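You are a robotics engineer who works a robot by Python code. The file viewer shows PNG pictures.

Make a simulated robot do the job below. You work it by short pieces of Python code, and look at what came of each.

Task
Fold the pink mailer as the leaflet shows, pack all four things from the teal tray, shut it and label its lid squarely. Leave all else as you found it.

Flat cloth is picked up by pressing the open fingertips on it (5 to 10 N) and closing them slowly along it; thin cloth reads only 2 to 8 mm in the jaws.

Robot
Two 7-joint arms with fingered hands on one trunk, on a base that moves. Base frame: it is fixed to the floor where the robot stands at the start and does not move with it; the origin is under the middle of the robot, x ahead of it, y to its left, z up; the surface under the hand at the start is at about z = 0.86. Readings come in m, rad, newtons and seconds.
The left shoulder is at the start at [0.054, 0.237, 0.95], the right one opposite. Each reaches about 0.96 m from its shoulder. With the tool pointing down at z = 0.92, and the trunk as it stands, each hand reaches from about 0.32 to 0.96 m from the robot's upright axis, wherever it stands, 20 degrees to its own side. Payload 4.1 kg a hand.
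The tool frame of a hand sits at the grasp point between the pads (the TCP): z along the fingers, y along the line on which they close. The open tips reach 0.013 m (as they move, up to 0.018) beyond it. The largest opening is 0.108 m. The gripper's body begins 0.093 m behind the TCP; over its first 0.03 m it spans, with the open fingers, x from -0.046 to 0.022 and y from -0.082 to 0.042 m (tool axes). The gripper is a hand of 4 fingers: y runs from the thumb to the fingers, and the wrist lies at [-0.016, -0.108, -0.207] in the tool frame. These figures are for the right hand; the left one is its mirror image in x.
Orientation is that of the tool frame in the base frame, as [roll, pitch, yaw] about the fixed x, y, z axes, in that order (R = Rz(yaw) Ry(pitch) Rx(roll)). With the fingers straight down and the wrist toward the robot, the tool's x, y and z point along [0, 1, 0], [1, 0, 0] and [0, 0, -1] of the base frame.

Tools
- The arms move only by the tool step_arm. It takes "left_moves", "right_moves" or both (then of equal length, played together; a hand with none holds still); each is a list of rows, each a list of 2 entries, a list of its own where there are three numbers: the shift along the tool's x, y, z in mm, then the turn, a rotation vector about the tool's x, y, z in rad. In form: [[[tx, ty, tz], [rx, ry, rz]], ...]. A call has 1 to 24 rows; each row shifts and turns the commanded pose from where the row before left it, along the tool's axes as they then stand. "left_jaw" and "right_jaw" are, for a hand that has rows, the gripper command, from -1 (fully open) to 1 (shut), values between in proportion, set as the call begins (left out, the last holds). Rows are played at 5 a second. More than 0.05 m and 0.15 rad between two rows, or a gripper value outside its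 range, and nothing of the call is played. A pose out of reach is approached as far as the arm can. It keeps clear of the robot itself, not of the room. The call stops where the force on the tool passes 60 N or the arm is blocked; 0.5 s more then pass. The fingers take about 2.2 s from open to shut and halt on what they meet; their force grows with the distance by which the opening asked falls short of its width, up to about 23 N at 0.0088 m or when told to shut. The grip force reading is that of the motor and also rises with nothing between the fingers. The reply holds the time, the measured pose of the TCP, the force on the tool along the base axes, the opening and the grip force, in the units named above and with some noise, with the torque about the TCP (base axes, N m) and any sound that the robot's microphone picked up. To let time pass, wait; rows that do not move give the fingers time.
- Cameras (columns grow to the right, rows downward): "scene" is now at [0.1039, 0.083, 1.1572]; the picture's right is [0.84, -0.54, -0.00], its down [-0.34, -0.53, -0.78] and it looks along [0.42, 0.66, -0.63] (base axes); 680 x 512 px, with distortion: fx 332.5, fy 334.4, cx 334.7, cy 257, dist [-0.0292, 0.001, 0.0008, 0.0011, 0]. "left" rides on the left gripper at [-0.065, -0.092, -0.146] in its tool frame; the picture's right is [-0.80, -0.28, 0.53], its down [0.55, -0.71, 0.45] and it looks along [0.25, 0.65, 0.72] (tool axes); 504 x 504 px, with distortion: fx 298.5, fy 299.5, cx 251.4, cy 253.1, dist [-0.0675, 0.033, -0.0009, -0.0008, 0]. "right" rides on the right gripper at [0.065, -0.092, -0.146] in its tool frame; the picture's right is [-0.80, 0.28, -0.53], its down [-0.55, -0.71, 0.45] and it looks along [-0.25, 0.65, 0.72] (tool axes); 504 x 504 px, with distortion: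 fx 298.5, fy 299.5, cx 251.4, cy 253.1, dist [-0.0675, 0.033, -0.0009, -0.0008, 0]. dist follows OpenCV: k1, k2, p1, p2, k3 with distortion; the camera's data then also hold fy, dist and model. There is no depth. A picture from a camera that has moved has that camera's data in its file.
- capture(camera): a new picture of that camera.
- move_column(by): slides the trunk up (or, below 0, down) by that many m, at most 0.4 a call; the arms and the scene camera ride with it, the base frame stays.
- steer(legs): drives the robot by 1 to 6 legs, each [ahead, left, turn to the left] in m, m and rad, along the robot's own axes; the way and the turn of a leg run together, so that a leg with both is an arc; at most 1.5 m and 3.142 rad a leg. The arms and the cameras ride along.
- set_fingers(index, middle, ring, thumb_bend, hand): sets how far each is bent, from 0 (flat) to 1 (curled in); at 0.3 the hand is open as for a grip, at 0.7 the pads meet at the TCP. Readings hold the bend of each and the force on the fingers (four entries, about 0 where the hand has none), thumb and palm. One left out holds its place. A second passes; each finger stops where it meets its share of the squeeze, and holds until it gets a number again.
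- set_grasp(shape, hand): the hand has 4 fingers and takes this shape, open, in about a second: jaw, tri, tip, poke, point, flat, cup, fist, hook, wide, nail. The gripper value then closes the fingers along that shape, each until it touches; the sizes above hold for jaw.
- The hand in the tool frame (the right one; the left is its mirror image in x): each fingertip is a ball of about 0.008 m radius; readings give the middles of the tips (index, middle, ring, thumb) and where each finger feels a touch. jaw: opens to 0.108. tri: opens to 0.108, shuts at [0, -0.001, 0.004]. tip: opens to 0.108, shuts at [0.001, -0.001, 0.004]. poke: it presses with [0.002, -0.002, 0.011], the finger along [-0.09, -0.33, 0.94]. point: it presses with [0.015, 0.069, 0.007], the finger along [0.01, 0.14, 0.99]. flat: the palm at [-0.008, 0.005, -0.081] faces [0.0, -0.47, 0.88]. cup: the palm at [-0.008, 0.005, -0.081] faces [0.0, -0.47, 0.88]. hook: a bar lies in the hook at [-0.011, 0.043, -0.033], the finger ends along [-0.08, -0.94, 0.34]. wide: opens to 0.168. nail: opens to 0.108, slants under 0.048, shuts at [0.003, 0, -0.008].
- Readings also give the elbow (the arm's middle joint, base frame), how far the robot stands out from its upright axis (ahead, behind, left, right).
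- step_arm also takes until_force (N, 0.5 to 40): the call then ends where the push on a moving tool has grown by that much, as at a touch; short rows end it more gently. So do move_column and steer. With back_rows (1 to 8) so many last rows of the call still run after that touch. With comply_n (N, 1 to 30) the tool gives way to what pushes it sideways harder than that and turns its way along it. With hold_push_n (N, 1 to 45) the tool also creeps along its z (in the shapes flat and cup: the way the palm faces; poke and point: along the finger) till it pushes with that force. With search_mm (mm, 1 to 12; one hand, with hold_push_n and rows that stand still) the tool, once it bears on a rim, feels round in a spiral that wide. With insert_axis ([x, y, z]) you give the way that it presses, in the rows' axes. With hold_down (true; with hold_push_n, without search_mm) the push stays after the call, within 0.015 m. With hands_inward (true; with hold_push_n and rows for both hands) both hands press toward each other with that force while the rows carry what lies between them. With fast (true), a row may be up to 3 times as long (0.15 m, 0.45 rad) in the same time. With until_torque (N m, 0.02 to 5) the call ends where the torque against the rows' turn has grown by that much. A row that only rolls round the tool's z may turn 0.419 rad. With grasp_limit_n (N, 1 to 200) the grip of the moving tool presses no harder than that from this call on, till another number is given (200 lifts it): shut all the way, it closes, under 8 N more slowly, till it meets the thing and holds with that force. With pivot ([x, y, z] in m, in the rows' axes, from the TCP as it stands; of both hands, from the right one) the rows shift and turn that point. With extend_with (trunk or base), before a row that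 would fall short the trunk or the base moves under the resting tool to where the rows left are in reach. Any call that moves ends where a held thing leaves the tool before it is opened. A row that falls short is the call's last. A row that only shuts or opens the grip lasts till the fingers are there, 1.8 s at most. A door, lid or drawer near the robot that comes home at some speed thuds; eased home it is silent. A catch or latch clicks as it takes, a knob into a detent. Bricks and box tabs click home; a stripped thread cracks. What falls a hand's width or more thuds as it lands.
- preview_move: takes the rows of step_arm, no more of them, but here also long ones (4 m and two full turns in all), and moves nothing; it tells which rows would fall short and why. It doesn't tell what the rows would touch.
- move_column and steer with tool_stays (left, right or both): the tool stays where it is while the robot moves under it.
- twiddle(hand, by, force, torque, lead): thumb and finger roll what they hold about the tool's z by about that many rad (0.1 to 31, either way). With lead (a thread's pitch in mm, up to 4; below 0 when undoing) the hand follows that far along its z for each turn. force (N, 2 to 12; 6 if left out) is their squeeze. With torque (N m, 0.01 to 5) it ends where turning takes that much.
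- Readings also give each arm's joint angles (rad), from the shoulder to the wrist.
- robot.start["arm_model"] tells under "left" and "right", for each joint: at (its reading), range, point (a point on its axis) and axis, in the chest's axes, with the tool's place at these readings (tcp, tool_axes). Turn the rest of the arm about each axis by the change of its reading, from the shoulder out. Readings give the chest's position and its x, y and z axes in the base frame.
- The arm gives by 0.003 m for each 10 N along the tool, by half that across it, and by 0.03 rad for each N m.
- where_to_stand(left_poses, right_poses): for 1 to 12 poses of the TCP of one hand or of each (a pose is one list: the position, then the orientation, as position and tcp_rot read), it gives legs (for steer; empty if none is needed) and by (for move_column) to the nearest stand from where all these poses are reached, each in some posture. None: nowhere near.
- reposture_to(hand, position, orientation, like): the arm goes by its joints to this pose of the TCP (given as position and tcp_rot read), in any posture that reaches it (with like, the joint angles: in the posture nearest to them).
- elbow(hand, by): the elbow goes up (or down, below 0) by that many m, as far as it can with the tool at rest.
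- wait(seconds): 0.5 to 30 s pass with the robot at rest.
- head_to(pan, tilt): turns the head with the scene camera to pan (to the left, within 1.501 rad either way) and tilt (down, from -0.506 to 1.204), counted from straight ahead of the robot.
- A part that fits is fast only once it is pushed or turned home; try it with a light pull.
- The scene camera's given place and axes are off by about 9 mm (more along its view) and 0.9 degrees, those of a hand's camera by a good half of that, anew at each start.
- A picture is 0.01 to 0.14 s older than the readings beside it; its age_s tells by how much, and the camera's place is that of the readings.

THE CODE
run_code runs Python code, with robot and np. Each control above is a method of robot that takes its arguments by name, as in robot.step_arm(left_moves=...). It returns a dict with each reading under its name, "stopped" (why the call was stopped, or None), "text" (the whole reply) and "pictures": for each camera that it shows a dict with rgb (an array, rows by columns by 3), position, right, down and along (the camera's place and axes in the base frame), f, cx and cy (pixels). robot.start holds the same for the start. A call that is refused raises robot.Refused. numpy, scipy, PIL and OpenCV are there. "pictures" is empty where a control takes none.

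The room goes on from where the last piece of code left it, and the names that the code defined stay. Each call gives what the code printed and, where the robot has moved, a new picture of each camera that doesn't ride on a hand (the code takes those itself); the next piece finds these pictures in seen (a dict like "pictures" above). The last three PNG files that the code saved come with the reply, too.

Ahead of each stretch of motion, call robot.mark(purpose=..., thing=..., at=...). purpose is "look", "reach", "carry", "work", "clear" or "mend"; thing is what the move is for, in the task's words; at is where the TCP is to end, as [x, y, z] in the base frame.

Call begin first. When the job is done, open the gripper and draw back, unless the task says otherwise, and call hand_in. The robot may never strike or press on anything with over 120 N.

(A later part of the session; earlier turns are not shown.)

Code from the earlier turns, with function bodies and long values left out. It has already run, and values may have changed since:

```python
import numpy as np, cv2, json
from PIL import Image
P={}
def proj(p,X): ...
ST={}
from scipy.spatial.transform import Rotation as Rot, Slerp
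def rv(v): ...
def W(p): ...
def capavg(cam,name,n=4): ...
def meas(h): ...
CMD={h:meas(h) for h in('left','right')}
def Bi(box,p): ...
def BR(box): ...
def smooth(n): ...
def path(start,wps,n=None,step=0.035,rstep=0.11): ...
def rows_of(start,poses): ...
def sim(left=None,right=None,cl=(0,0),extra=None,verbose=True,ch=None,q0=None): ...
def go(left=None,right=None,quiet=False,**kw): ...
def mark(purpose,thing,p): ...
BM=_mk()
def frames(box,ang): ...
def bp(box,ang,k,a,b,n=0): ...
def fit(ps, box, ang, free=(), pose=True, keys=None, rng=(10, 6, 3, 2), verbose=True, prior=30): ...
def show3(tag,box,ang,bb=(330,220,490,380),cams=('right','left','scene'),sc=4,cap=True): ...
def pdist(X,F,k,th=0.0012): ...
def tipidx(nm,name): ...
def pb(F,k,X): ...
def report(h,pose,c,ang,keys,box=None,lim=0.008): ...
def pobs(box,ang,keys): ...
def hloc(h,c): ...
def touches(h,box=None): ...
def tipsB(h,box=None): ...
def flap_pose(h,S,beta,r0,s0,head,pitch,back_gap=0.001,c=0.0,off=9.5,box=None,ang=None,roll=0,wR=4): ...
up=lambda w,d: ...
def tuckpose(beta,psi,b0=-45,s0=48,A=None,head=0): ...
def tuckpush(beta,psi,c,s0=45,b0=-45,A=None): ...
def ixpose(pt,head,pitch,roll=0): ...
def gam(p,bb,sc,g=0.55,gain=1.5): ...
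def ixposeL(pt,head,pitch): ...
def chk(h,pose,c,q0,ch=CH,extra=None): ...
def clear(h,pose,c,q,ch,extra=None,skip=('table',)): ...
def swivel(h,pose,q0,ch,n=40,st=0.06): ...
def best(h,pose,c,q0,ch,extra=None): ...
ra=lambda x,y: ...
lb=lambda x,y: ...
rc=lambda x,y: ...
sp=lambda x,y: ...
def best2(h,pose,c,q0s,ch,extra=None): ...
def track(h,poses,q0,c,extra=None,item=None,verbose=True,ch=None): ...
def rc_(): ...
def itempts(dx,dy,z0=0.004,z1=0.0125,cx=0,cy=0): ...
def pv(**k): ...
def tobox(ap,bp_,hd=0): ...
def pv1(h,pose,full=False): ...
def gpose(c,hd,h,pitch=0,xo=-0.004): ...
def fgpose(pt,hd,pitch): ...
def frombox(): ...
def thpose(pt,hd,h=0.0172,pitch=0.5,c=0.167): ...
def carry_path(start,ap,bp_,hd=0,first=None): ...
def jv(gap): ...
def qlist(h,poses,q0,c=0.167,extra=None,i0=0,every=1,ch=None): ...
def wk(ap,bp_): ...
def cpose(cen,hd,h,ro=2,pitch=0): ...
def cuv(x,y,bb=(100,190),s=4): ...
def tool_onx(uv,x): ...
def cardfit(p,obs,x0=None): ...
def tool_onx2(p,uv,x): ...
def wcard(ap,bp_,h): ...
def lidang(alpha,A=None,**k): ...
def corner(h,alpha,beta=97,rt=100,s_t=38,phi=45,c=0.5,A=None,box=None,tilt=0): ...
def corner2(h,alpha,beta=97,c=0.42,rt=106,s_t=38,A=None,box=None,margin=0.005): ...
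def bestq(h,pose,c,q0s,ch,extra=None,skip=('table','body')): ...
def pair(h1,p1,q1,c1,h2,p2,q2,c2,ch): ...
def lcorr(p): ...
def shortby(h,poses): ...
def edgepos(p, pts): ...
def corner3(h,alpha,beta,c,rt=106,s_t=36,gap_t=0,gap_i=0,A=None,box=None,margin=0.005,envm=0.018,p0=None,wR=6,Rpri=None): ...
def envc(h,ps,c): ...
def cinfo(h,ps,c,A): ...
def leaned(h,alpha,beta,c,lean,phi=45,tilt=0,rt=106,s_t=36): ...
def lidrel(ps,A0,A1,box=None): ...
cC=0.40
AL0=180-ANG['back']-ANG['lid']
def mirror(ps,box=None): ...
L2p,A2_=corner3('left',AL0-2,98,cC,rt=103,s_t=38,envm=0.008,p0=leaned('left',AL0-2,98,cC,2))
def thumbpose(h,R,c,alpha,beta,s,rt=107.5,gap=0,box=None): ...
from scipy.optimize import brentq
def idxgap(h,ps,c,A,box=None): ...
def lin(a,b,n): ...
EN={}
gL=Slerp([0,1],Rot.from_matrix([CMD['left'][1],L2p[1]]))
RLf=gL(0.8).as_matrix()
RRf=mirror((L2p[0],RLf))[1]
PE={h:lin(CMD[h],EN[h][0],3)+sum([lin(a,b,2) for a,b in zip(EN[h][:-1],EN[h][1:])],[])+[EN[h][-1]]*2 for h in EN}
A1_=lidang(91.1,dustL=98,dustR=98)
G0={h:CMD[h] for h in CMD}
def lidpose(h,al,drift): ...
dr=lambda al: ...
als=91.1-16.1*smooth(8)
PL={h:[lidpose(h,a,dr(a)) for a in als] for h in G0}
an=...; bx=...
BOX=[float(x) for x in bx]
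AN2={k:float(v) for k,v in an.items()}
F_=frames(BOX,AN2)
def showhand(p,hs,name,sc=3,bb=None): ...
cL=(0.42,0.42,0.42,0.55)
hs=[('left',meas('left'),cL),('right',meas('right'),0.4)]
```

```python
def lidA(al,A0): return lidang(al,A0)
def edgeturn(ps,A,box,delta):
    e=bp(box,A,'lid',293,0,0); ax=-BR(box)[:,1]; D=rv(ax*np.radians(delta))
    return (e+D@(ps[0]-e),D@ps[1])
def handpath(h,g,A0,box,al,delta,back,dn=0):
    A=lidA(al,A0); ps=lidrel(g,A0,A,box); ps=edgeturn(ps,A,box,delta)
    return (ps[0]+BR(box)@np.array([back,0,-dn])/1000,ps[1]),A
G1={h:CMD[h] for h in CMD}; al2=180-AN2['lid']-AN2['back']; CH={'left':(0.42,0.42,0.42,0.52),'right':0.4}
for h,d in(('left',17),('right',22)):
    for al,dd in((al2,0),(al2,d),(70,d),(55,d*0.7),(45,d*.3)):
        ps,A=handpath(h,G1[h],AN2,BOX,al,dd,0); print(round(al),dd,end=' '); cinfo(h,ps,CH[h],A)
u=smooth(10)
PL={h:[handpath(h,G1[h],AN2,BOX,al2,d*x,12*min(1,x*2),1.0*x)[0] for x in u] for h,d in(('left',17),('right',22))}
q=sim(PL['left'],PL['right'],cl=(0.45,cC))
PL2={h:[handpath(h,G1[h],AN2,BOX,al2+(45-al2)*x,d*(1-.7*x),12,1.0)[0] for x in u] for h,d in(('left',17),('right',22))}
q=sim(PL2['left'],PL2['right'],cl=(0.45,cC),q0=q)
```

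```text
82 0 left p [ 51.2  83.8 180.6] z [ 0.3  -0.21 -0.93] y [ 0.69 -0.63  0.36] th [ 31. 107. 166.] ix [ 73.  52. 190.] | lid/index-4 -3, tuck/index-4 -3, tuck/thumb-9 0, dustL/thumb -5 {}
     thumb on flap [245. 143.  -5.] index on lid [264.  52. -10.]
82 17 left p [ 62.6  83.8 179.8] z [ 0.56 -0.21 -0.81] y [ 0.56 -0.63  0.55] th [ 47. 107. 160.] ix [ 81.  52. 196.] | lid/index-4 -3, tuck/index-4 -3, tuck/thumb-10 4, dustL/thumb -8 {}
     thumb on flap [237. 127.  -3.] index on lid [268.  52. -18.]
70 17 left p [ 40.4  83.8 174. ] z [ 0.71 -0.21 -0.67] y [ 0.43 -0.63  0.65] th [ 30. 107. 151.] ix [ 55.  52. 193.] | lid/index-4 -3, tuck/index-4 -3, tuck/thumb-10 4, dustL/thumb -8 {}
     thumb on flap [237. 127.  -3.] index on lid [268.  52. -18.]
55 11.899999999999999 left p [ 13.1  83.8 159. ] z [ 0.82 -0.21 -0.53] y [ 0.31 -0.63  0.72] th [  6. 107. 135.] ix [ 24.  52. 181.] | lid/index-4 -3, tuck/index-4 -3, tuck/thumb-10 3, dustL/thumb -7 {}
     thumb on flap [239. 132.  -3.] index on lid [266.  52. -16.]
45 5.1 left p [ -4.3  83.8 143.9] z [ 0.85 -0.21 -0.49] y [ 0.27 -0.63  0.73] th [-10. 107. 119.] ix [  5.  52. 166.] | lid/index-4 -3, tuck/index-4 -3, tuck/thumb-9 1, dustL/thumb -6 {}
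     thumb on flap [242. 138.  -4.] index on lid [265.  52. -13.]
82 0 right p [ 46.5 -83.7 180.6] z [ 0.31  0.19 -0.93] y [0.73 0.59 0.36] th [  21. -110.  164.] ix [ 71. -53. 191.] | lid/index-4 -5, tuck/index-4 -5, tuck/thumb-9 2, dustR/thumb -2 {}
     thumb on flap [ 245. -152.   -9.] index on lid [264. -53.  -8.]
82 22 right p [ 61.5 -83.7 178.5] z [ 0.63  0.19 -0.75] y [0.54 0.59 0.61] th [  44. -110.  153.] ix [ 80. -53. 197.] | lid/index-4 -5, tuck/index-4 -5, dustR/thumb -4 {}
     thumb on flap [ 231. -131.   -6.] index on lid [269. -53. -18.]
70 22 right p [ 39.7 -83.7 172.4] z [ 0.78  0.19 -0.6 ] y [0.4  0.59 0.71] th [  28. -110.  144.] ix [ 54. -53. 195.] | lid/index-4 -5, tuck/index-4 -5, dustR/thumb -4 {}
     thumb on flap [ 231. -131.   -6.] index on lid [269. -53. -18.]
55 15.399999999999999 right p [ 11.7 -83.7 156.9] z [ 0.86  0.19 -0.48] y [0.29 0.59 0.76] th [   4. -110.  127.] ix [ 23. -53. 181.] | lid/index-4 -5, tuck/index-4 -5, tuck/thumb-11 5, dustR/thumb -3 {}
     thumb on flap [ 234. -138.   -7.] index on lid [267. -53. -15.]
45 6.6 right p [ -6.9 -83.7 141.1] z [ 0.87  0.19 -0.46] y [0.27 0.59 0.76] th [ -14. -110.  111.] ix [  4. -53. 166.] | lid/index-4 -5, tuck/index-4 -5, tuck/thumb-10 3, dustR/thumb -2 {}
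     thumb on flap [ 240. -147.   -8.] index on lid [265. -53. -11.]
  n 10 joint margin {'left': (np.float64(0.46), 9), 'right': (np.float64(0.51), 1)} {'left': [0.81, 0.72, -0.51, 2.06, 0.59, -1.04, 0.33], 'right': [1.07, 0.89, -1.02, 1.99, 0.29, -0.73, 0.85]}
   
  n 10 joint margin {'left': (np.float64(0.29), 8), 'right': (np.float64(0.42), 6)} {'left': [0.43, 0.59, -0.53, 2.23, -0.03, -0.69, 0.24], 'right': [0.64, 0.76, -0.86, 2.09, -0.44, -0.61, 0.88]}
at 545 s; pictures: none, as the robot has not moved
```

```python
def outw(h,ps,d): return (ps[0]+BR(BOX)@np.array([0,d if h=='left' else -d,0])/1000,ps[1])
PL={h:[outw(h,handpath(h,G1[h],AN2,BOX,al2,d*x,13*min(1,x*2),1.0*x)[0],o*x) for x in u] for h,d,o in(('left',17,2.0),('right',22,0.5))}
mark('work','lid of the pink mailer',PL['right'][-1][0])
r=go(PL['left'],PL['right'])
def look(tag,box,ang,free=('lid','dustL','dustR','tuck','back','front'),show=True,rng=(10,6,3,2),cams=('right','left','scene')):
    for c in('right','left','scene'): capavg(c,c[0]+'_'+tag)
    bx,an=fit([P[c[0]+'_'+tag] for c in cams],box,ang,free=free,rng=rng)
    print('alpha',round(180-an['lid']-an['back'],1))
    if show: show3(tag,bx,an,bb=(230,70,450,300),sc=3,cap=False)
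    return [float(x) for x in bx],{k:float(v) for k,v in an.items()}
for h in('left','right'): print(h,tipsB(h),touches(h))
bx,an=look('m3',[BOX[0]+0.02,BOX[1],BOX[2]],lidang(78,AN2,dustL=108,dustR=106),rng=(14,10,6,3,2))
```

```text
t 547.6 stopped None ["left joints allow a turn about the tool's z of: [3.84, -2.269]", "right joints allow a turn about the tool's z of: [2.269, -0.698]"]
   left [143.4 139.2 179.9] err [-1.  -0.6  1.1] [ 0.1  0.3 -0. ] F [-0.2  1.4  0.2] M [0.02 0.03 0.01] gap 0.0558 ff [1.3, 0.0, 0.0, 0.0, 1.9, 0.1] q [0.8, 0.7, -0.49, 2.06, 0.59, -1.06, 0.31]
   right [151.3 -29.8 176.9] err [-0.5  0.4 -0.6] [-0.2  0.1 -0.2] F [-0.8 -2.2  2.1] M [ 0.01  0.07 -0.04] gap 0.0648 ff [1.9, 0.0, 0.1, 0.0, 2.3, 0.0] q [1.06, 0.9, -1.02, 1.99, 0.29, -0.72, 0.85]
left [[91.8, 54.6, 192.5], [101.7, 70.6, 197.0], [107.3, 86.1, 202.3], [57.5, 110.4, 158.7]] [[72.8, 55.1, 217.5], None, None, [57.4, 102.4, 157.6]]
right [[93.3, -53.0, 195.9], [103.7, -67.8, 200.4], [110.6, -81.1, 207.3], [55.3, -111.4, 150.4]] [[72.7, -52.2, 216.4], None, None, [57.1, -103.7, 151.7]]
fit box [0.073, 0.05, 2.7545] {'lid': np.float64(9.6), 'dustL': np.float64(93.9), 'dustR': np.float64(102.2), 'tuck': np.float64(73.8), 'back': np.float64(84.2), 'front': np.float64(85.1)} n [68, 21, 256] med 0.28 {'lid': 31, 'dustL': 37, 'dustR': 29, 'tuck': 47, 'back': 2, 'front': 54}
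alpha 86.1
at 548 s; pictures: scene, r.png, l.png, s.png
```

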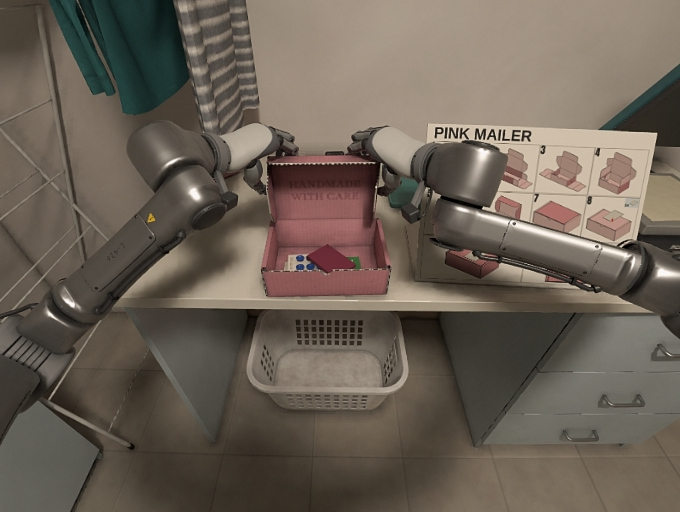

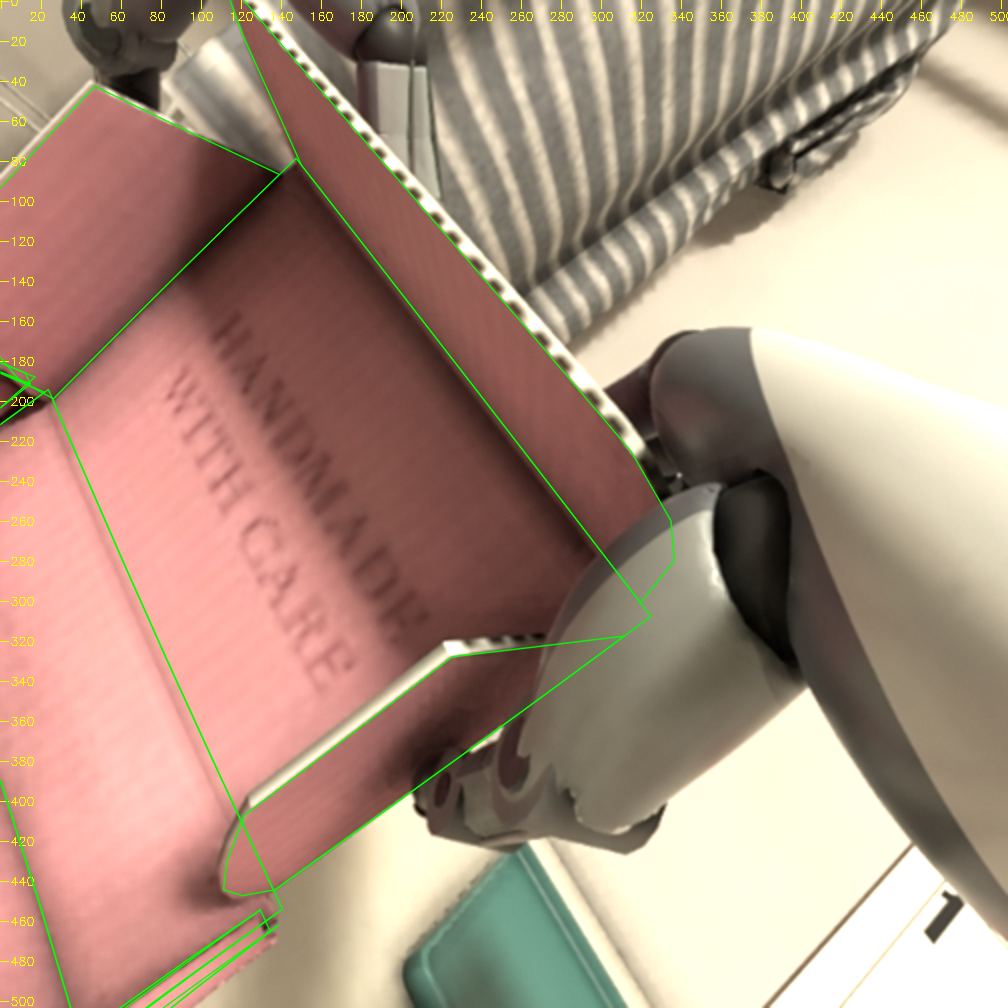

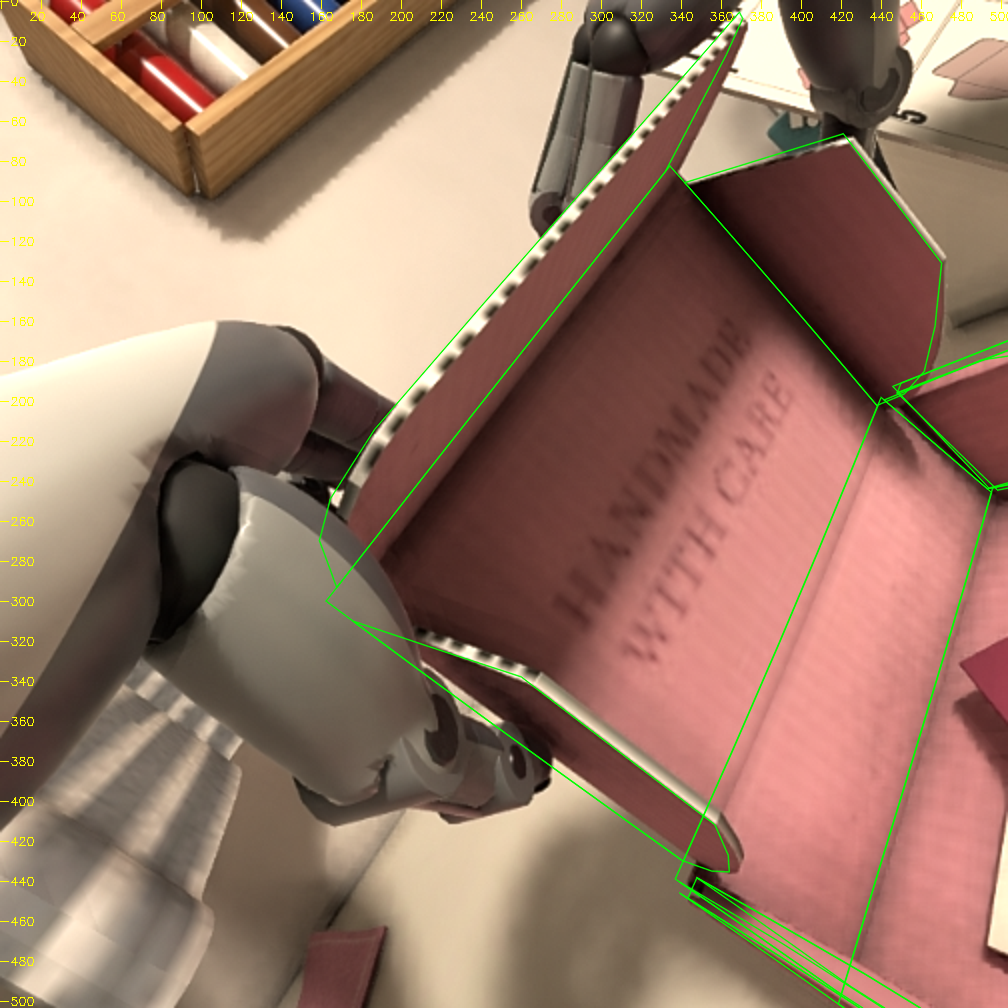

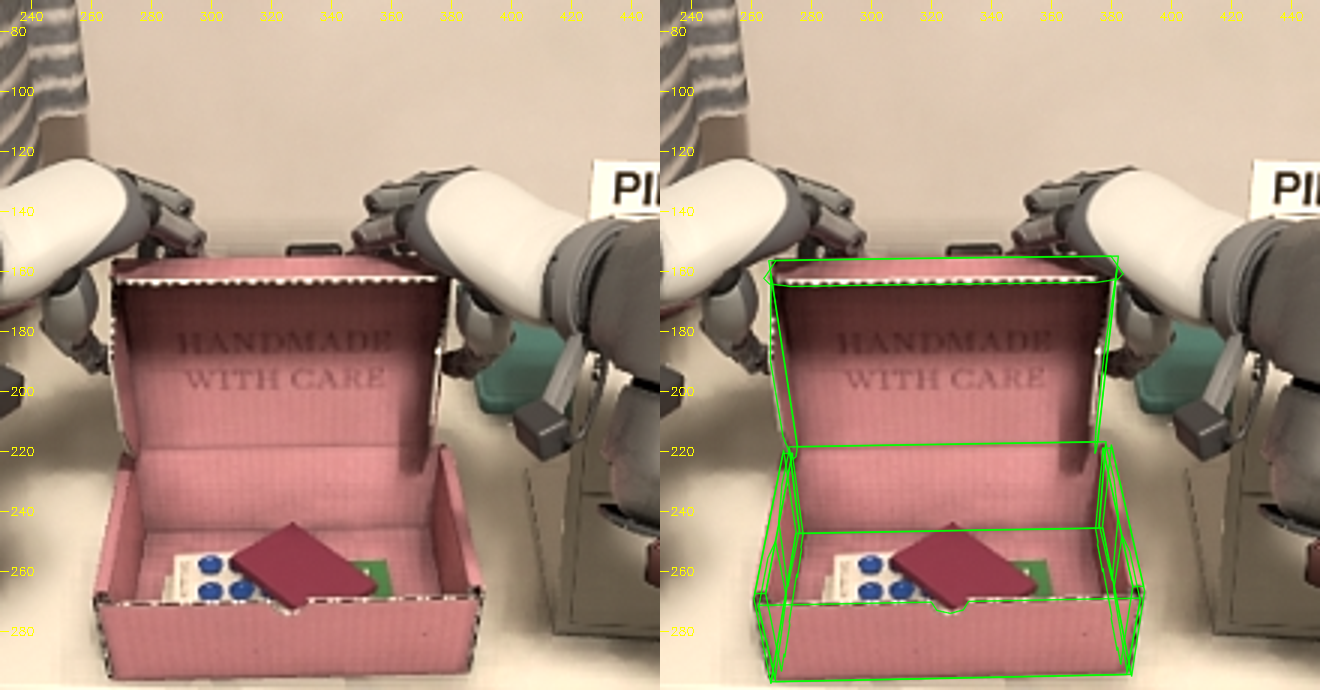

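```python
BOX=bx; AN3=an; al3=180-an['lid']-an['back']; G2={h:CMD[h] for h in CMD}
def turnlid(h,g,A0,al,drift,inw=0,box=None):
    box=box or BOX; A=lidang(al,A0); ps=lidrel(g,A0,A,box); Rl=frames(box,A)['lid'][0]
    return outw(h,(ps[0]-Rl[:,0]*drift/1000,ps[1]),-inw)
u=smooth(7)
PL={h:[turnlid(h,G2[h],AN3,al3-12*x,2.5*min(1,x*1.5),w*x) for x in u] for h,w in(('left',2.0),('right',0))}
q=sim(PL['left'],PL['right'],cl=(0.45,cC))
mark('work','lid of the pink mailer',PL['right'][-1][0])
r=go(PL['left'],PL['right'])
for h in('left','right'): print(h,tipsB(h),touches(h))
bx,an=look('m4',BOX,lidang(al3-11,AN3,dustL=100,dustR=102))
```

```text
n 7 joint margin {'left': (np.float64(0.37), 6), 'right': (np.float64(0.49), 6)} {'left': [0.65, 0.66, -0.5, 2.15, 0.33, -0.91, 0.28], 'right': [0.88, 0.83, -0.93, 2.03, -0.07, -0.68, 0.86]}
   
t 549.5 stopped None ["left joints allow a turn about the tool's z of: [4.887, -1.571]", "right joints allow a turn about the tool's z of: [2.269, -4.189]"]
   left [122.9 137.3 174.7] err [-0.9  0.6  1.9] [-0.1  0.3 -0.2] F [0.2 3.7 2.5] M [0.06 0.09 0.01] gap 0.0563 ff [1.7, 0.0, 0.0, 0.1, 3.1, 0.1] q [0.66, 0.65, -0.5, 2.15, 0.34, -0.93, 0.27]
   right [130.5 -31.1 171.5] err [-0.8  0.   0.1] [0.1 0.2 0.3] F [ 1. -4.  3.] M [ 0.03  0.11 -0.01] gap 0.0667 ff [2.7, 0.0, 0.0, 0.1, 2.9, 0.1] q [0.87, 0.83, -0.92, 2.03, -0.06, -0.68, 0.85]
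left [[68.3, 54.3, 190.7], [77.0, 70.3, 197.2], [81.4, 85.8, 203.4], [41.8, 109.9, 150.3]] [[43.0, 55.0, 213.9], None, None, [42.8, 103.8, 149.4]]
right [[68.7, -52.7, 194.4], [77.6, -67.5, 200.7], [83.1, -80.9, 208.8], [41.9, -110.0, 143.5]] [[43.1, -53.5, 211.8], None, None, [44.1, -103.2, 143.1]]
fit box [0.0728, 0.0503, 3.309] {'lid': np.float64(21.9), 'dustL': np.float64(96.4), 'dustR': np.float64(106.4), 'tuck': np.float64(74.5), 'back': np.float64(84.4), 'front': np.float64(84.1)} n [47, 60, 239] med 0.4 {'lid': 24, 'dustL': 30, 'dustR': 38, 'tuck': 38, 'back': 4, 'front': 55}
alpha 73.7
at 549 s; pictures: scene, r.png, l.png, s.png
```

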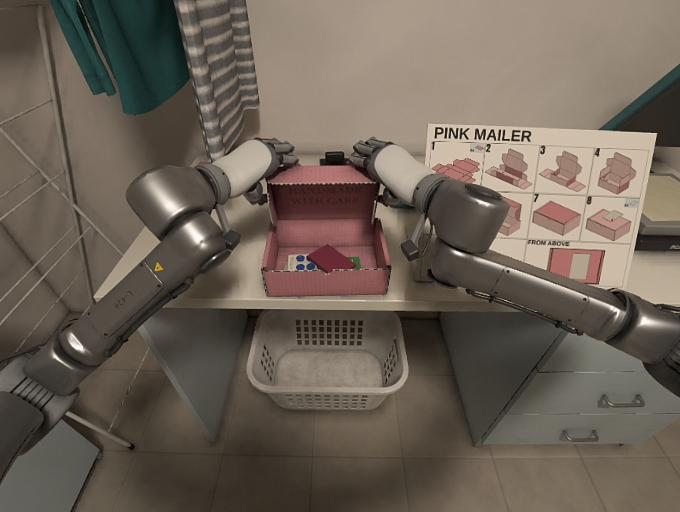

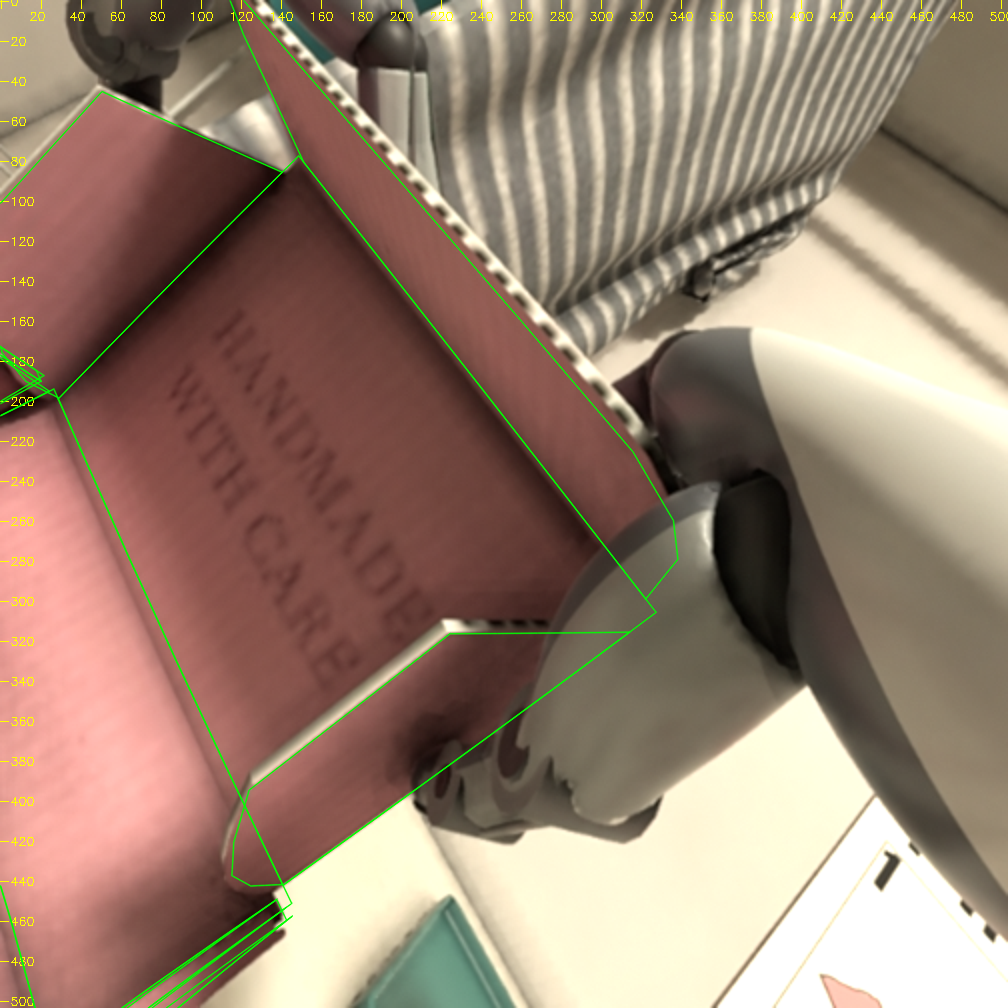

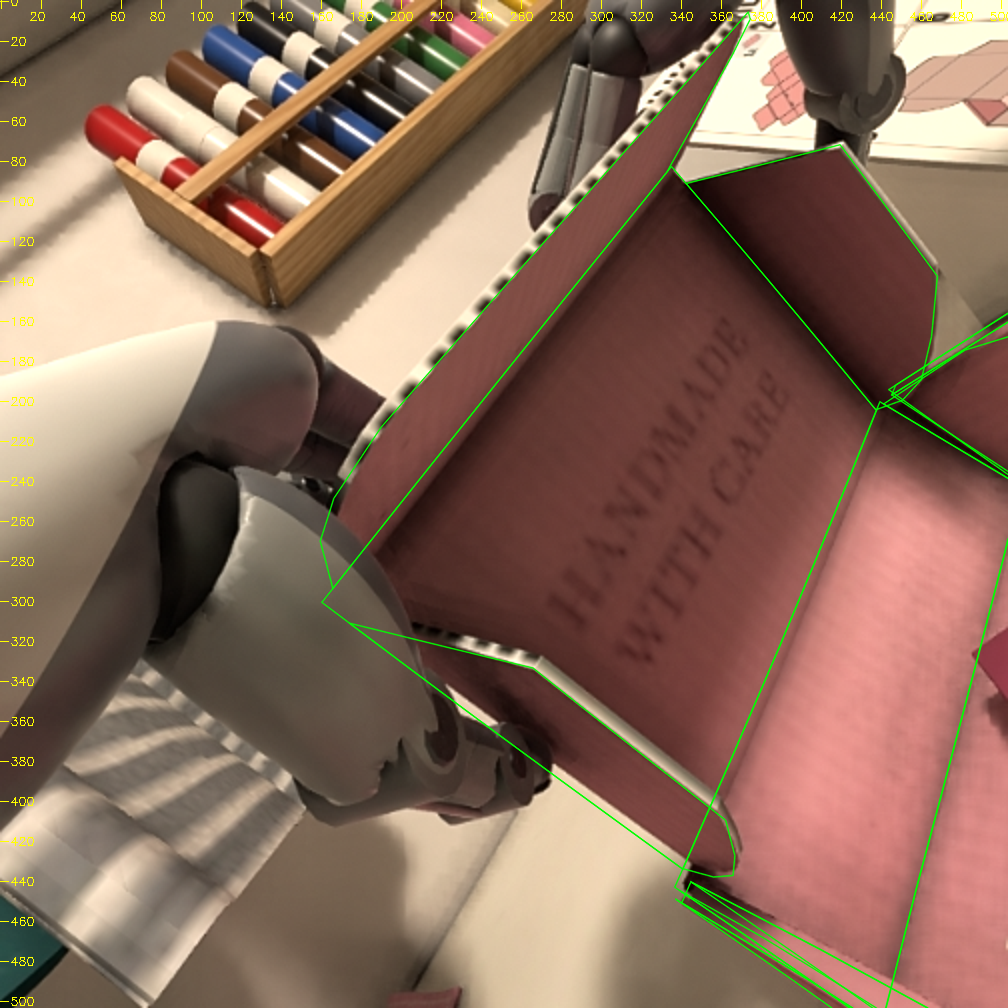

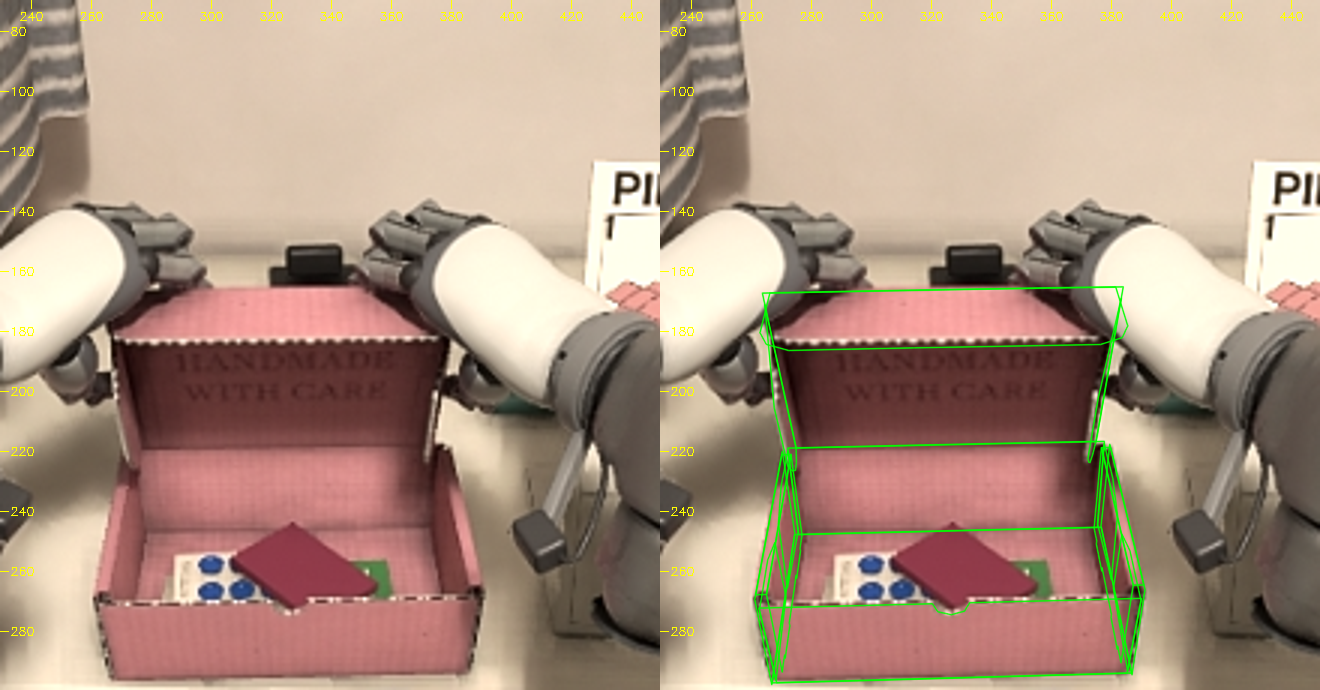

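```python
u=smooth(10)
PL={h:[turnlid(h,G2[h],AN3,al3-12-26*x,2.5+1.0*x,w) for x in u] for h,w in(('left',2.0),('right',0))}
def exbox(box,ang,keys=('base','front','back','outL','outR','topL','topR')): return pobs(box,ang,keys)
q=sim(PL['left'],PL['right'],cl=(0.45,cC),extra=exbox(BOX,AN3))
for h in PL: cinfo(h,PL[h][-1],CH[h],lidang(48,AN3,dustL=100,dustR=104))
print(pv(left=PL['left'],right=PL['right']))
```

```text
n 10 joint margin {'left': (np.float64(0.34), 4), 'right': (np.float64(0.49), 0)} {'left': [0.34, 0.47, -0.48, 2.13, -0.17, -0.42, 0.11], 'right': [0.43, 0.48, -0.58, 1.91, -0.84, -0.22, 0.81]}
   l:outL 37@9 thumb | l:topL 36@9 thumb | r:outR 32@9 thumb | r:topR 32@9 thumb
left p [ 15.2  84.2 150.3] z [ 0.93 -0.21 -0.29] y [ 0.1  -0.62  0.77] th [ 15. 107. 125.] ix [ 20.  52. 174.] | lid/index-6 -4, lid/thumb 6, tuck/index-6 -4, tuck/thumb-11 7, dustL/thumb -8 {}
     thumb on flap [231. 123.  -3.] index on lid [264.  52. -20.]
right p [ 15.4 -83.8 148.7] z [ 0.96  0.19 -0.2 ] y [0.05 0.59 0.81] th [  17. -110.  118.] ix [ 19. -53. 175.] | lid/index-4 -6, tuck/palm-25 2, tuck/index-6 -5, dustR/thumb -3 {}
     thumb on flap [ 224. -126.   -7.] index on lid [265. -53. -20.]
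every row is in reach
True
at 549 s; pictures: scene
```

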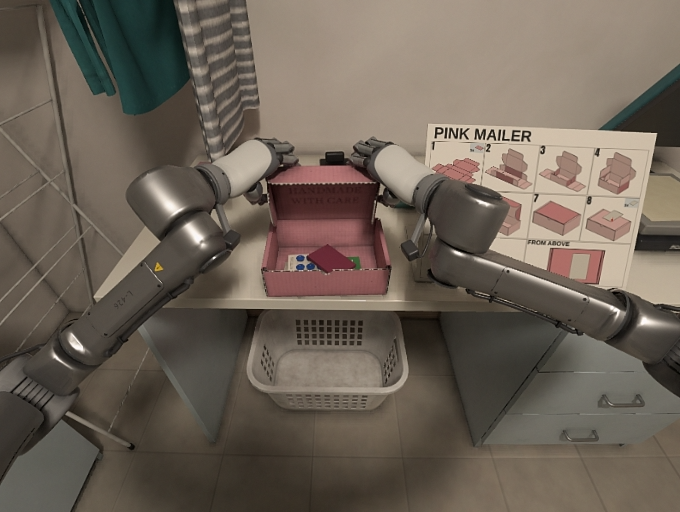

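```python
mark('work','lid of the pink mailer',PL['right'][-1][0])
r=go(PL['left'],PL['right'])
for h in('left','right'): print(h,tipsB(h),touches(h))
bx,an=look('m5',BOX,lidang(48,AN3,dustL=97,dustR=105,tuck=75))
```

```text
t 552.0 stopped None ["left joints allow a turn about the tool's z of: [4.887, -0.524]", "right joints allow a turn about the tool's z of: [0.524, -2.094]"]
   left [ 83.7 133.4 151.9] err [-0.4 -1.4  1.6] [-0.1  0.4  0.1] F [-0.5  2.2  0.5] M [ 0.05 -0.03 -0.01] gap 0.0561 ff [0.3, 0.1, 0.0, 0.0, 2.8, 0.0] q [0.35, 0.46, -0.47, 2.15, -0.14, -0.46, 0.08]
   right [ 91.9 -33.2 148.7] err [-0.5 -0.2 -0. ] [-0.1  0.3 -0. ] F [-1.7 -2.8  3.1] M [-0.02  0.07 -0.02] gap 0.0647 ff [3.2, 0.0, 0.0, 0.0, 2.7, 0.1] q [0.43, 0.5, -0.59, 1.92, -0.83, -0.24, 0.82]
left [[20.7, 52.3, 172.6], [25.7, 68.3, 182.2], [26.9, 83.9, 189.7], [14.8, 108.7, 123.8]] [[-13.2, 52.8, 181.1], None, None, [15.1, 101.3, 124.5]]
right [[19.1, -53.5, 176.1], [23.9, -67.8, 185.5], [25.2, -81.1, 195.2], [17.0, -109.8, 118.5]] [[-15.5, -53.1, 182.4], None, None, [17.6, -102.4, 120.9]]
fit box [0.0748, 0.0516, 3.0523] {'lid': np.float64(45.4), 'dustL': np.float64(98.0), 'dustR': np.float64(106.1), 'tuck': np.float64(78.4), 'back': np.float64(86.7), 'front': np.float64(85.9)} n [46, 40, 186] med 0.33 {'lid': 22, 'dustL': 15, 'dustR': 22, 'tuck': 31, 'back': 5, 'front': 53}
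alpha 47.9
at 552 s; pictures: scene, r.png, l.png, s.png
```

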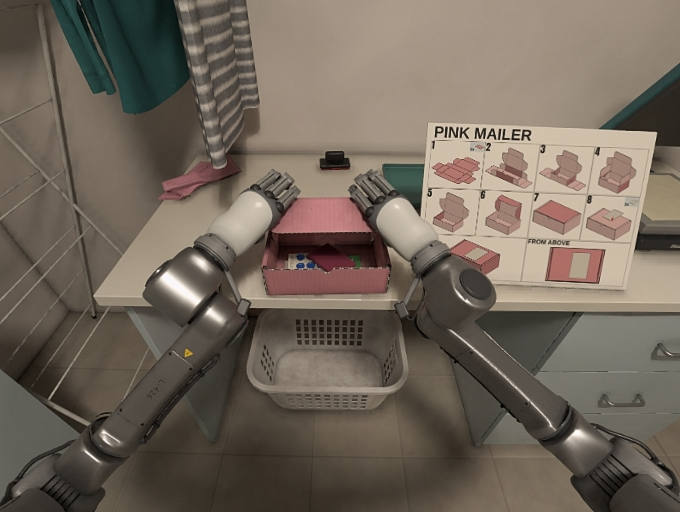

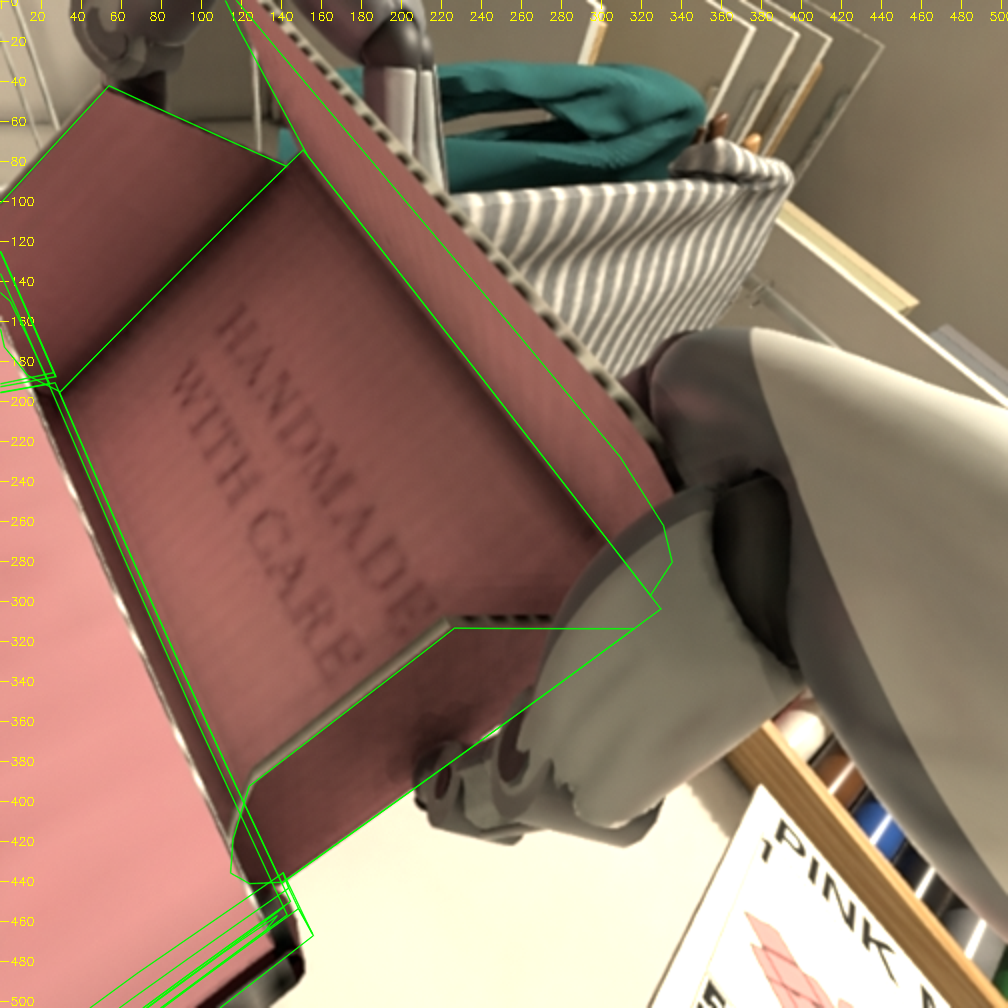

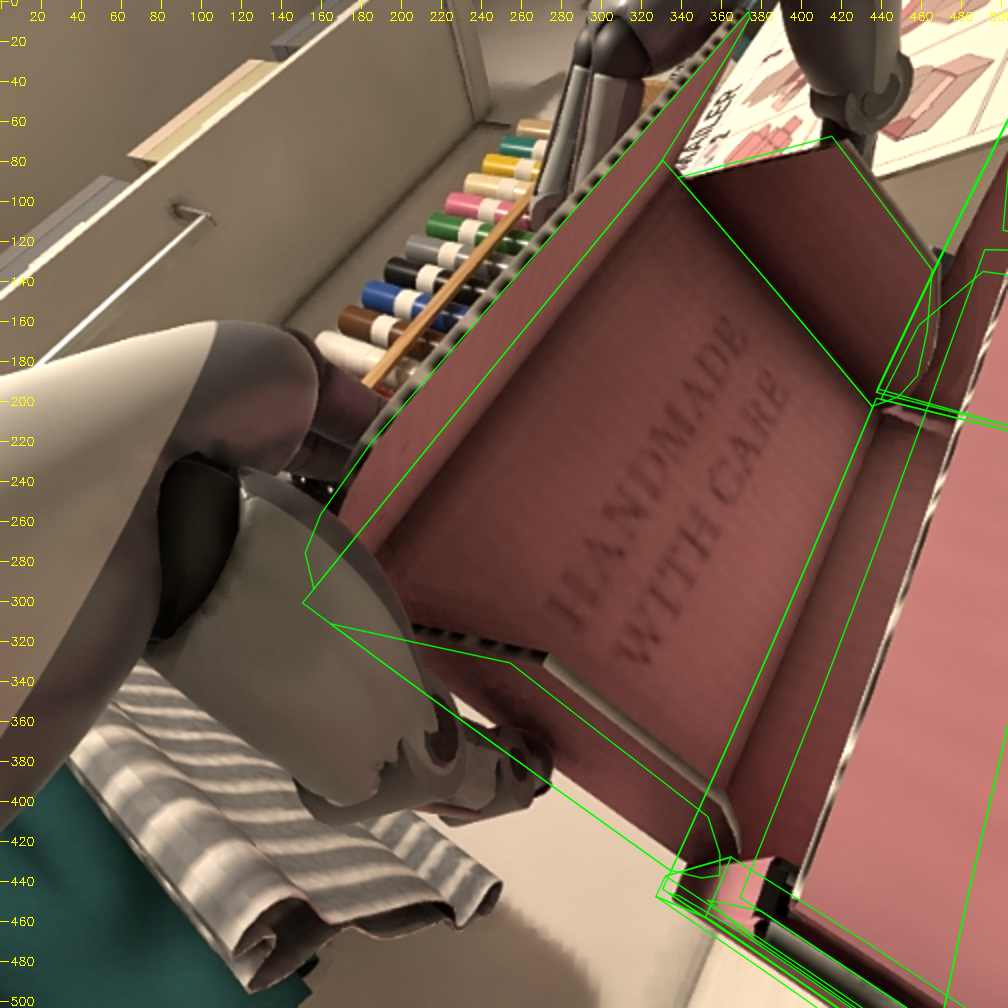

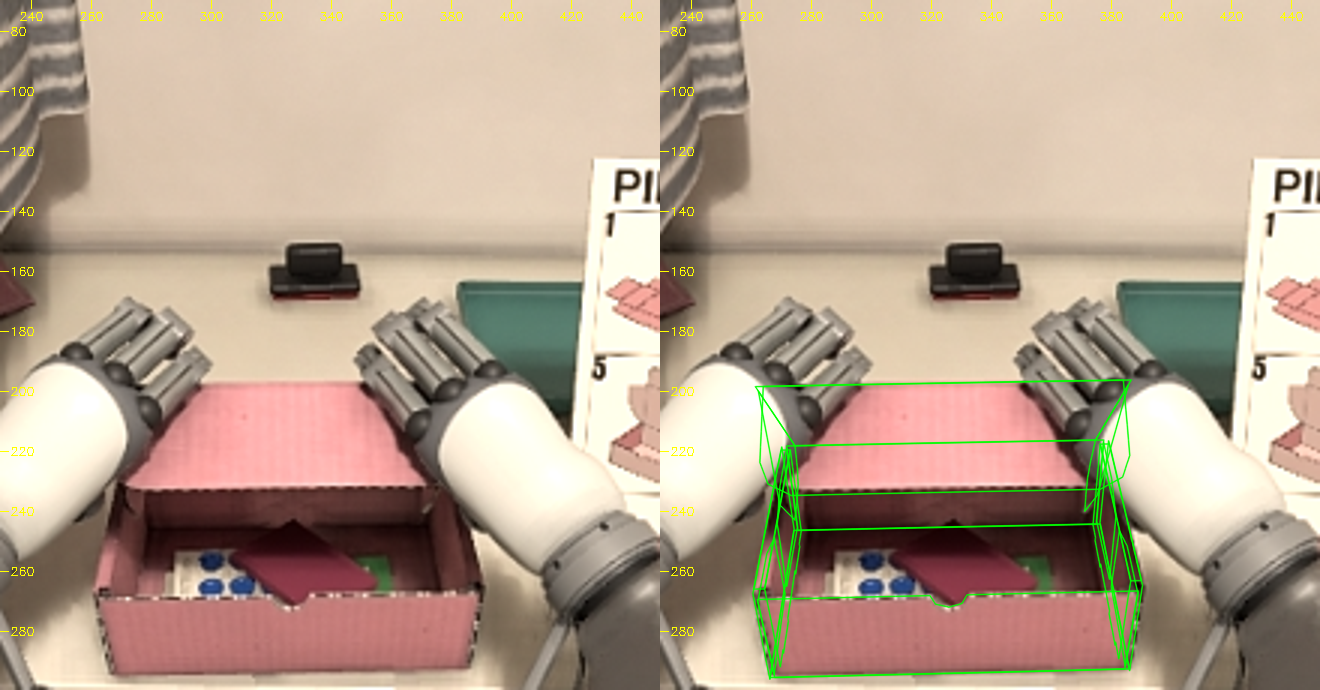

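```python
BOX=[0.0745,0.0512,2.9]; AN5=dict(an,tuck=75.0,back=86.0,front=85.3); AN5=lidang(47.9,AN5)
def wedge(al,be,s_t=40,d=50,b0=-10,gt=0,gf=0,A0=None,box=None,h='right'):
    box=box or BOX; A=lidang(al,A0 or AN5,tuck=be,dustL=89,dustR=89)
    Pt=bp(box,A,'tuck',293+s_t,b0,-9.3-gt); Pf=bp(box,A,'lid',293-d,b0,-9.3-gf)
    y=Pf-Pt; D=np.linalg.norm(y); y/=D; x=BR(box)[:,1]; z=np.cross(x,y); R=np.c_[x,y,z]
    c=(0.1225-D)/0.105
    L_,rad,nm=hloc(h,float(np.round(max(c,0),3))); t=L_[tipidx(nm,'thumb')]; f=L_[tipidx(nm,'middle')]
    # tilt so that both tips lie on the line
    e=np.arctan2(f[2]-t[2],f[1]-t[1]); R=R@rv([-e,0,0]); t=np.array([0,t[1],t[2]])
    return (Pt-R@t,R),float(np.round(c,3)),A
KB2=['lid','tuck','front','back','dustL','dustR','topL','topR','outL','outR']
for al,be,s_t,d in((36,75,42,58),(33,90,41,57),(30,104,40,56),(17,104,40,56)):
    ps,c,A=wedge(al,be,s_t,d); print(al,be,c,report('right',ps,c,A,KB2)); print('    tuck tip',np.round(Bi(BOX,bp(BOX,A,'tuck',360,0))*1000,1),'front top',np.round(Bi(BOX,bp(BOX,A,'front',min(p[0] for p in BM['front'][3]),60))*1000,1),'lid tip',np.round(Bi(BOX,bp(BOX,A,'lid',293,0))*1000,1))
print(BM['front'],BM['back'])
```

```text
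36 75 0.298 p [-30.2 -10.  140. ] z [-0.06  0.   -1.  ] y [ 1.    0.   -0.06] th [-76. -15. 141.] ix [ 15.  -1. 133.] | lid/index -1, lid/middle -0, lid/ring 3, tuck/thumb -1
    tuck tip [-89.3   0.  117.6] front top [-80.6  60.   74.8] lid tip [-37.2   0.  159.8]
33 90 0.374 p [-30.5 -10.  130.4] z [ 0.09  0.   -1.  ] y [1.   0.   0.09] th [-72. -14. 124.] ix [ 11.  -1. 130.] | lid/index -1, lid/middle -0, lid/ring 3, tuck/thumb -1
    tuck tip [-78.   -0.   97.3] front top [-80.6  60.   74.8] lid tip [-41.5   0.  153.5]
30 104 0.454 p [-29.7 -10.  122.3] z [ 0.23 -0.   -0.97] y [ 0.97 -0.    0.23] th [-65. -14. 111.] ix [  7.  -1. 127.] | lid/index -1, lid/middle -0, lid/ring 3, tuck/thumb -1
    tuck tip [-63.9   0.   82.7] front top [-80.6  60.   74.8] lid tip [-45.5   0.  147.1]
17 104 0.454 p [-37.5 -10.   96.5] z [ 0.45 -0.   -0.9 ] y [0.9  0.   0.45] th [-70. -14.  78.] ix [ -3.  -1. 109.] | lid/index -1, lid/middle -0, lid/ring 3, tuck/thumb -1, front/thumb 1
    tuck tip [-62.    0.   50.2] front top [-80.6  60.   74.8] lid tip [-58.5   0.  117.1]
('base', (-74.5, 0), (0, 1), [(-74.5, -113.5), (-148.5, -113.5), (-148.5, -11), (-141, -8), (-138, 0), (-141, 8), (-148.5, 11), (-148.5, 113.5), (-74.5, 113.5)]) ('base', (74.5, 0), (0, -1), [(74.5, -113.5), (148.5, -113.5), (148.5, 113.5), (74.5, 113.5)])
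at 552 s; pictures: none, as the robot has not moved
```

```python
def shiftB(ps,d): return (ps[0]+BR(BOX)@np.array(d,float)/1000,ps[1])
n=16
alr=np.interp(np.arange(1,n+1),[0,3,11,16],[47.9,47.9,37,37]); alr=47.9+(37-47.9)*np.r_[np.zeros(2),smooth(9),np.ones(5)]
e0=bp(BOX,AN5,'lid',293,0,0)
PLl=[]
for i,a in enumerate(alr):
    e=bp(BOX,lidang(a,AN5),'lid',293,0,0); o=np.interp(i+1,[0,4,10],[0,7,9])
    PLl.append(shiftB((CMD['left'][0]+e-e0,CMD['left'][1]),[0,o,0]))
g=CMD['right']
Wf,cW,AW=wedge(37,75,42,58,b0=-18); cO=0.2
w1=shiftB(edgeturn(g,AN5,BOX,-12),[0,-17,5])
w2=shiftB(edgeturn(g,AN5,BOX,-45),[-8,-24,14])
w3=(shiftB(Wf,[-6,-62,32])[0],rv([0,0,np.radians(16)])@Wf[1])
w4=(shiftB(Wf,[-2,-16,16])[0],rv([0,0,np.radians(4)])@Wf[1])
PLr=path(g,[w1,w2,w3,w4,Wf],n=n)
rw=rows_of(g,PLr); print(max(np.linalg.norm(a[0]) for a in rw),max(np.linalg.norm(a[1]) for a in rw))
for i,(ps,a) in enumerate(zip(PLr,alr)):
    print(i,round(a),report('right',ps,cO if i>0 else .3,lidang(a,AN5,dustL=89,dustR=89 if i>1 else 95),KB2,lim=0.01))
print(report('left',PLl[-1],CH['left'],lidang(37,AN5,dustL=89,dustR=89),KB2,lim=0.02))
q=sim(PLl,PLr,cl=(0.45,cO))
```

```text
24.612119636471785 0.14533870028316614
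0 48 p [ 11.4 -92.  148.4] z [ 0.95  0.19 -0.27] y [0.11 0.59 0.8 ] th [  10. -122.  114.] ix [ 17. -58. 179.] | lid/index-6 -3, tuck/palm-25 9, tuck/index-6 -3, dustR/thumb 7
1 48 p [  8.2 -99.5 148.1] z [ 0.92  0.19 -0.35] y [0.18 0.59 0.79] th [   3. -133.  110.] ix [ 18. -62. 182.] | lid/index-4 0, tuck/index-4 0
2 47 p [   3.6 -103.3  148.1] z [ 0.88  0.19 -0.44] y [0.26 0.59 0.77] th [  -5. -137.  111.] ix [ 17. -66. 181.] | lid/index-4 3, tuck/index-4 3
3 46 p [  -3.6 -105.7  148.3] z [ 0.82  0.19 -0.54] y [0.35 0.59 0.73] th [ -17. -139.  112.] ix [ 13. -68. 179.] | lid/index-4 7, tuck/index-4 7
4 45 p [ -12.7 -107.6  148.9] z [ 0.74  0.19 -0.64] y [0.44 0.59 0.68] th [ -30. -141.  115.] ix [  8. -70. 177.] | lid/index-3 9, tuck/index-3 9
5 43 p [ -21.4 -108.7  149.7] z [ 0.65  0.19 -0.74] y [0.53 0.59 0.61] th [ -44. -142.  119.] ix [  3. -71. 175.] | 
6 42 p [ -27.  -109.   150.7] z [ 0.54  0.19 -0.82] y [0.61 0.59 0.53] th [ -53. -143.  123.] ix [  1. -72. 172.] | 
7 40 p [ -29.7 -107.9  153.5] z [ 0.44  0.13 -0.89] y [0.71 0.55 0.44] th [ -62. -140.  130.] ix [  3. -72. 171.] | 
8 39 p [ -32.  -104.9  158.6] z [ 0.34  0.09 -0.94] y [0.8  0.5  0.33] th [ -69. -135.  140.] ix [  5. -72. 171.] | 
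9 38 p [ -33.8 -100.2  164.5] z [ 0.23  0.05 -0.97] y [0.87 0.44 0.22] th [ -75. -128.  151.] ix [  7. -70. 171.] | 
10 37 p [-34.8 -94.  169.7] z [ 0.12  0.01 -0.99] y [0.92 0.38 0.11] th [ -79. -119.  162.] ix [  8. -66. 171.] | 
11 37 p [-35.2 -86.6 173. ] z [ 0.01 -0.01 -1.  ] y [0.95 0.32 0.  ] th [ -81. -108.  171.] ix [ 10. -62. 169.] | 
12 37 p [-34.9 -78.1 173.7] z [-0.08 -0.02 -1.  ] y [ 0.96  0.26 -0.08] th [-82. -96. 176.] ix [ 11. -57. 166.] | 
13 37 p [-33.1 -55.9 167.4] z [-0.08 -0.01 -1.  ] y [ 0.98  0.15 -0.08] th [-82. -69. 169.] ix [ 15. -39. 159.] | 
14 37 p [-31.  -33.4 157.6] z [-0.08 -0.01 -1.  ] y [ 0.99  0.07 -0.08] th [-81. -42. 159.] ix [ 18. -21. 150.] | 
15 37 p [-29.  -18.  141.9] z [-0.08  0.   -1.  ] y [ 1.   -0.   -0.08] th [-80. -24. 144.] ix [ 21.  -9. 134.] | lid/index 2, lid/middle 3, lid/ring 6, tuck/thumb 3
p [ -4.7  92.  130. ] z [ 0.93 -0.21 -0.29] y [ 0.1  -0.63  0.77] th [ -5. 115. 105.] ix [ -0.  60. 154.] | lid/index-6 -4, lid/middle-5 14, lid/thumb 18, tuck/index-6 -4, tuck/middle-5 14, tuck/thumb-10 10, dustL/thumb -3, topL/thumb 19, outL/thumb 19
  n 16 joint margin {'left': (np.float64(0.36), 10), 'right': (np.float64(0.21), 7)} {'left': [0.27, 0.49, -0.48, 2.15, -0.22, -0.38, 0.14], 'right': [1.55, 0.69, -1.24, 1.98, 1.11, -1.57, 1.56]}
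at 552 s; pictures: none, as the robot has not moved
```

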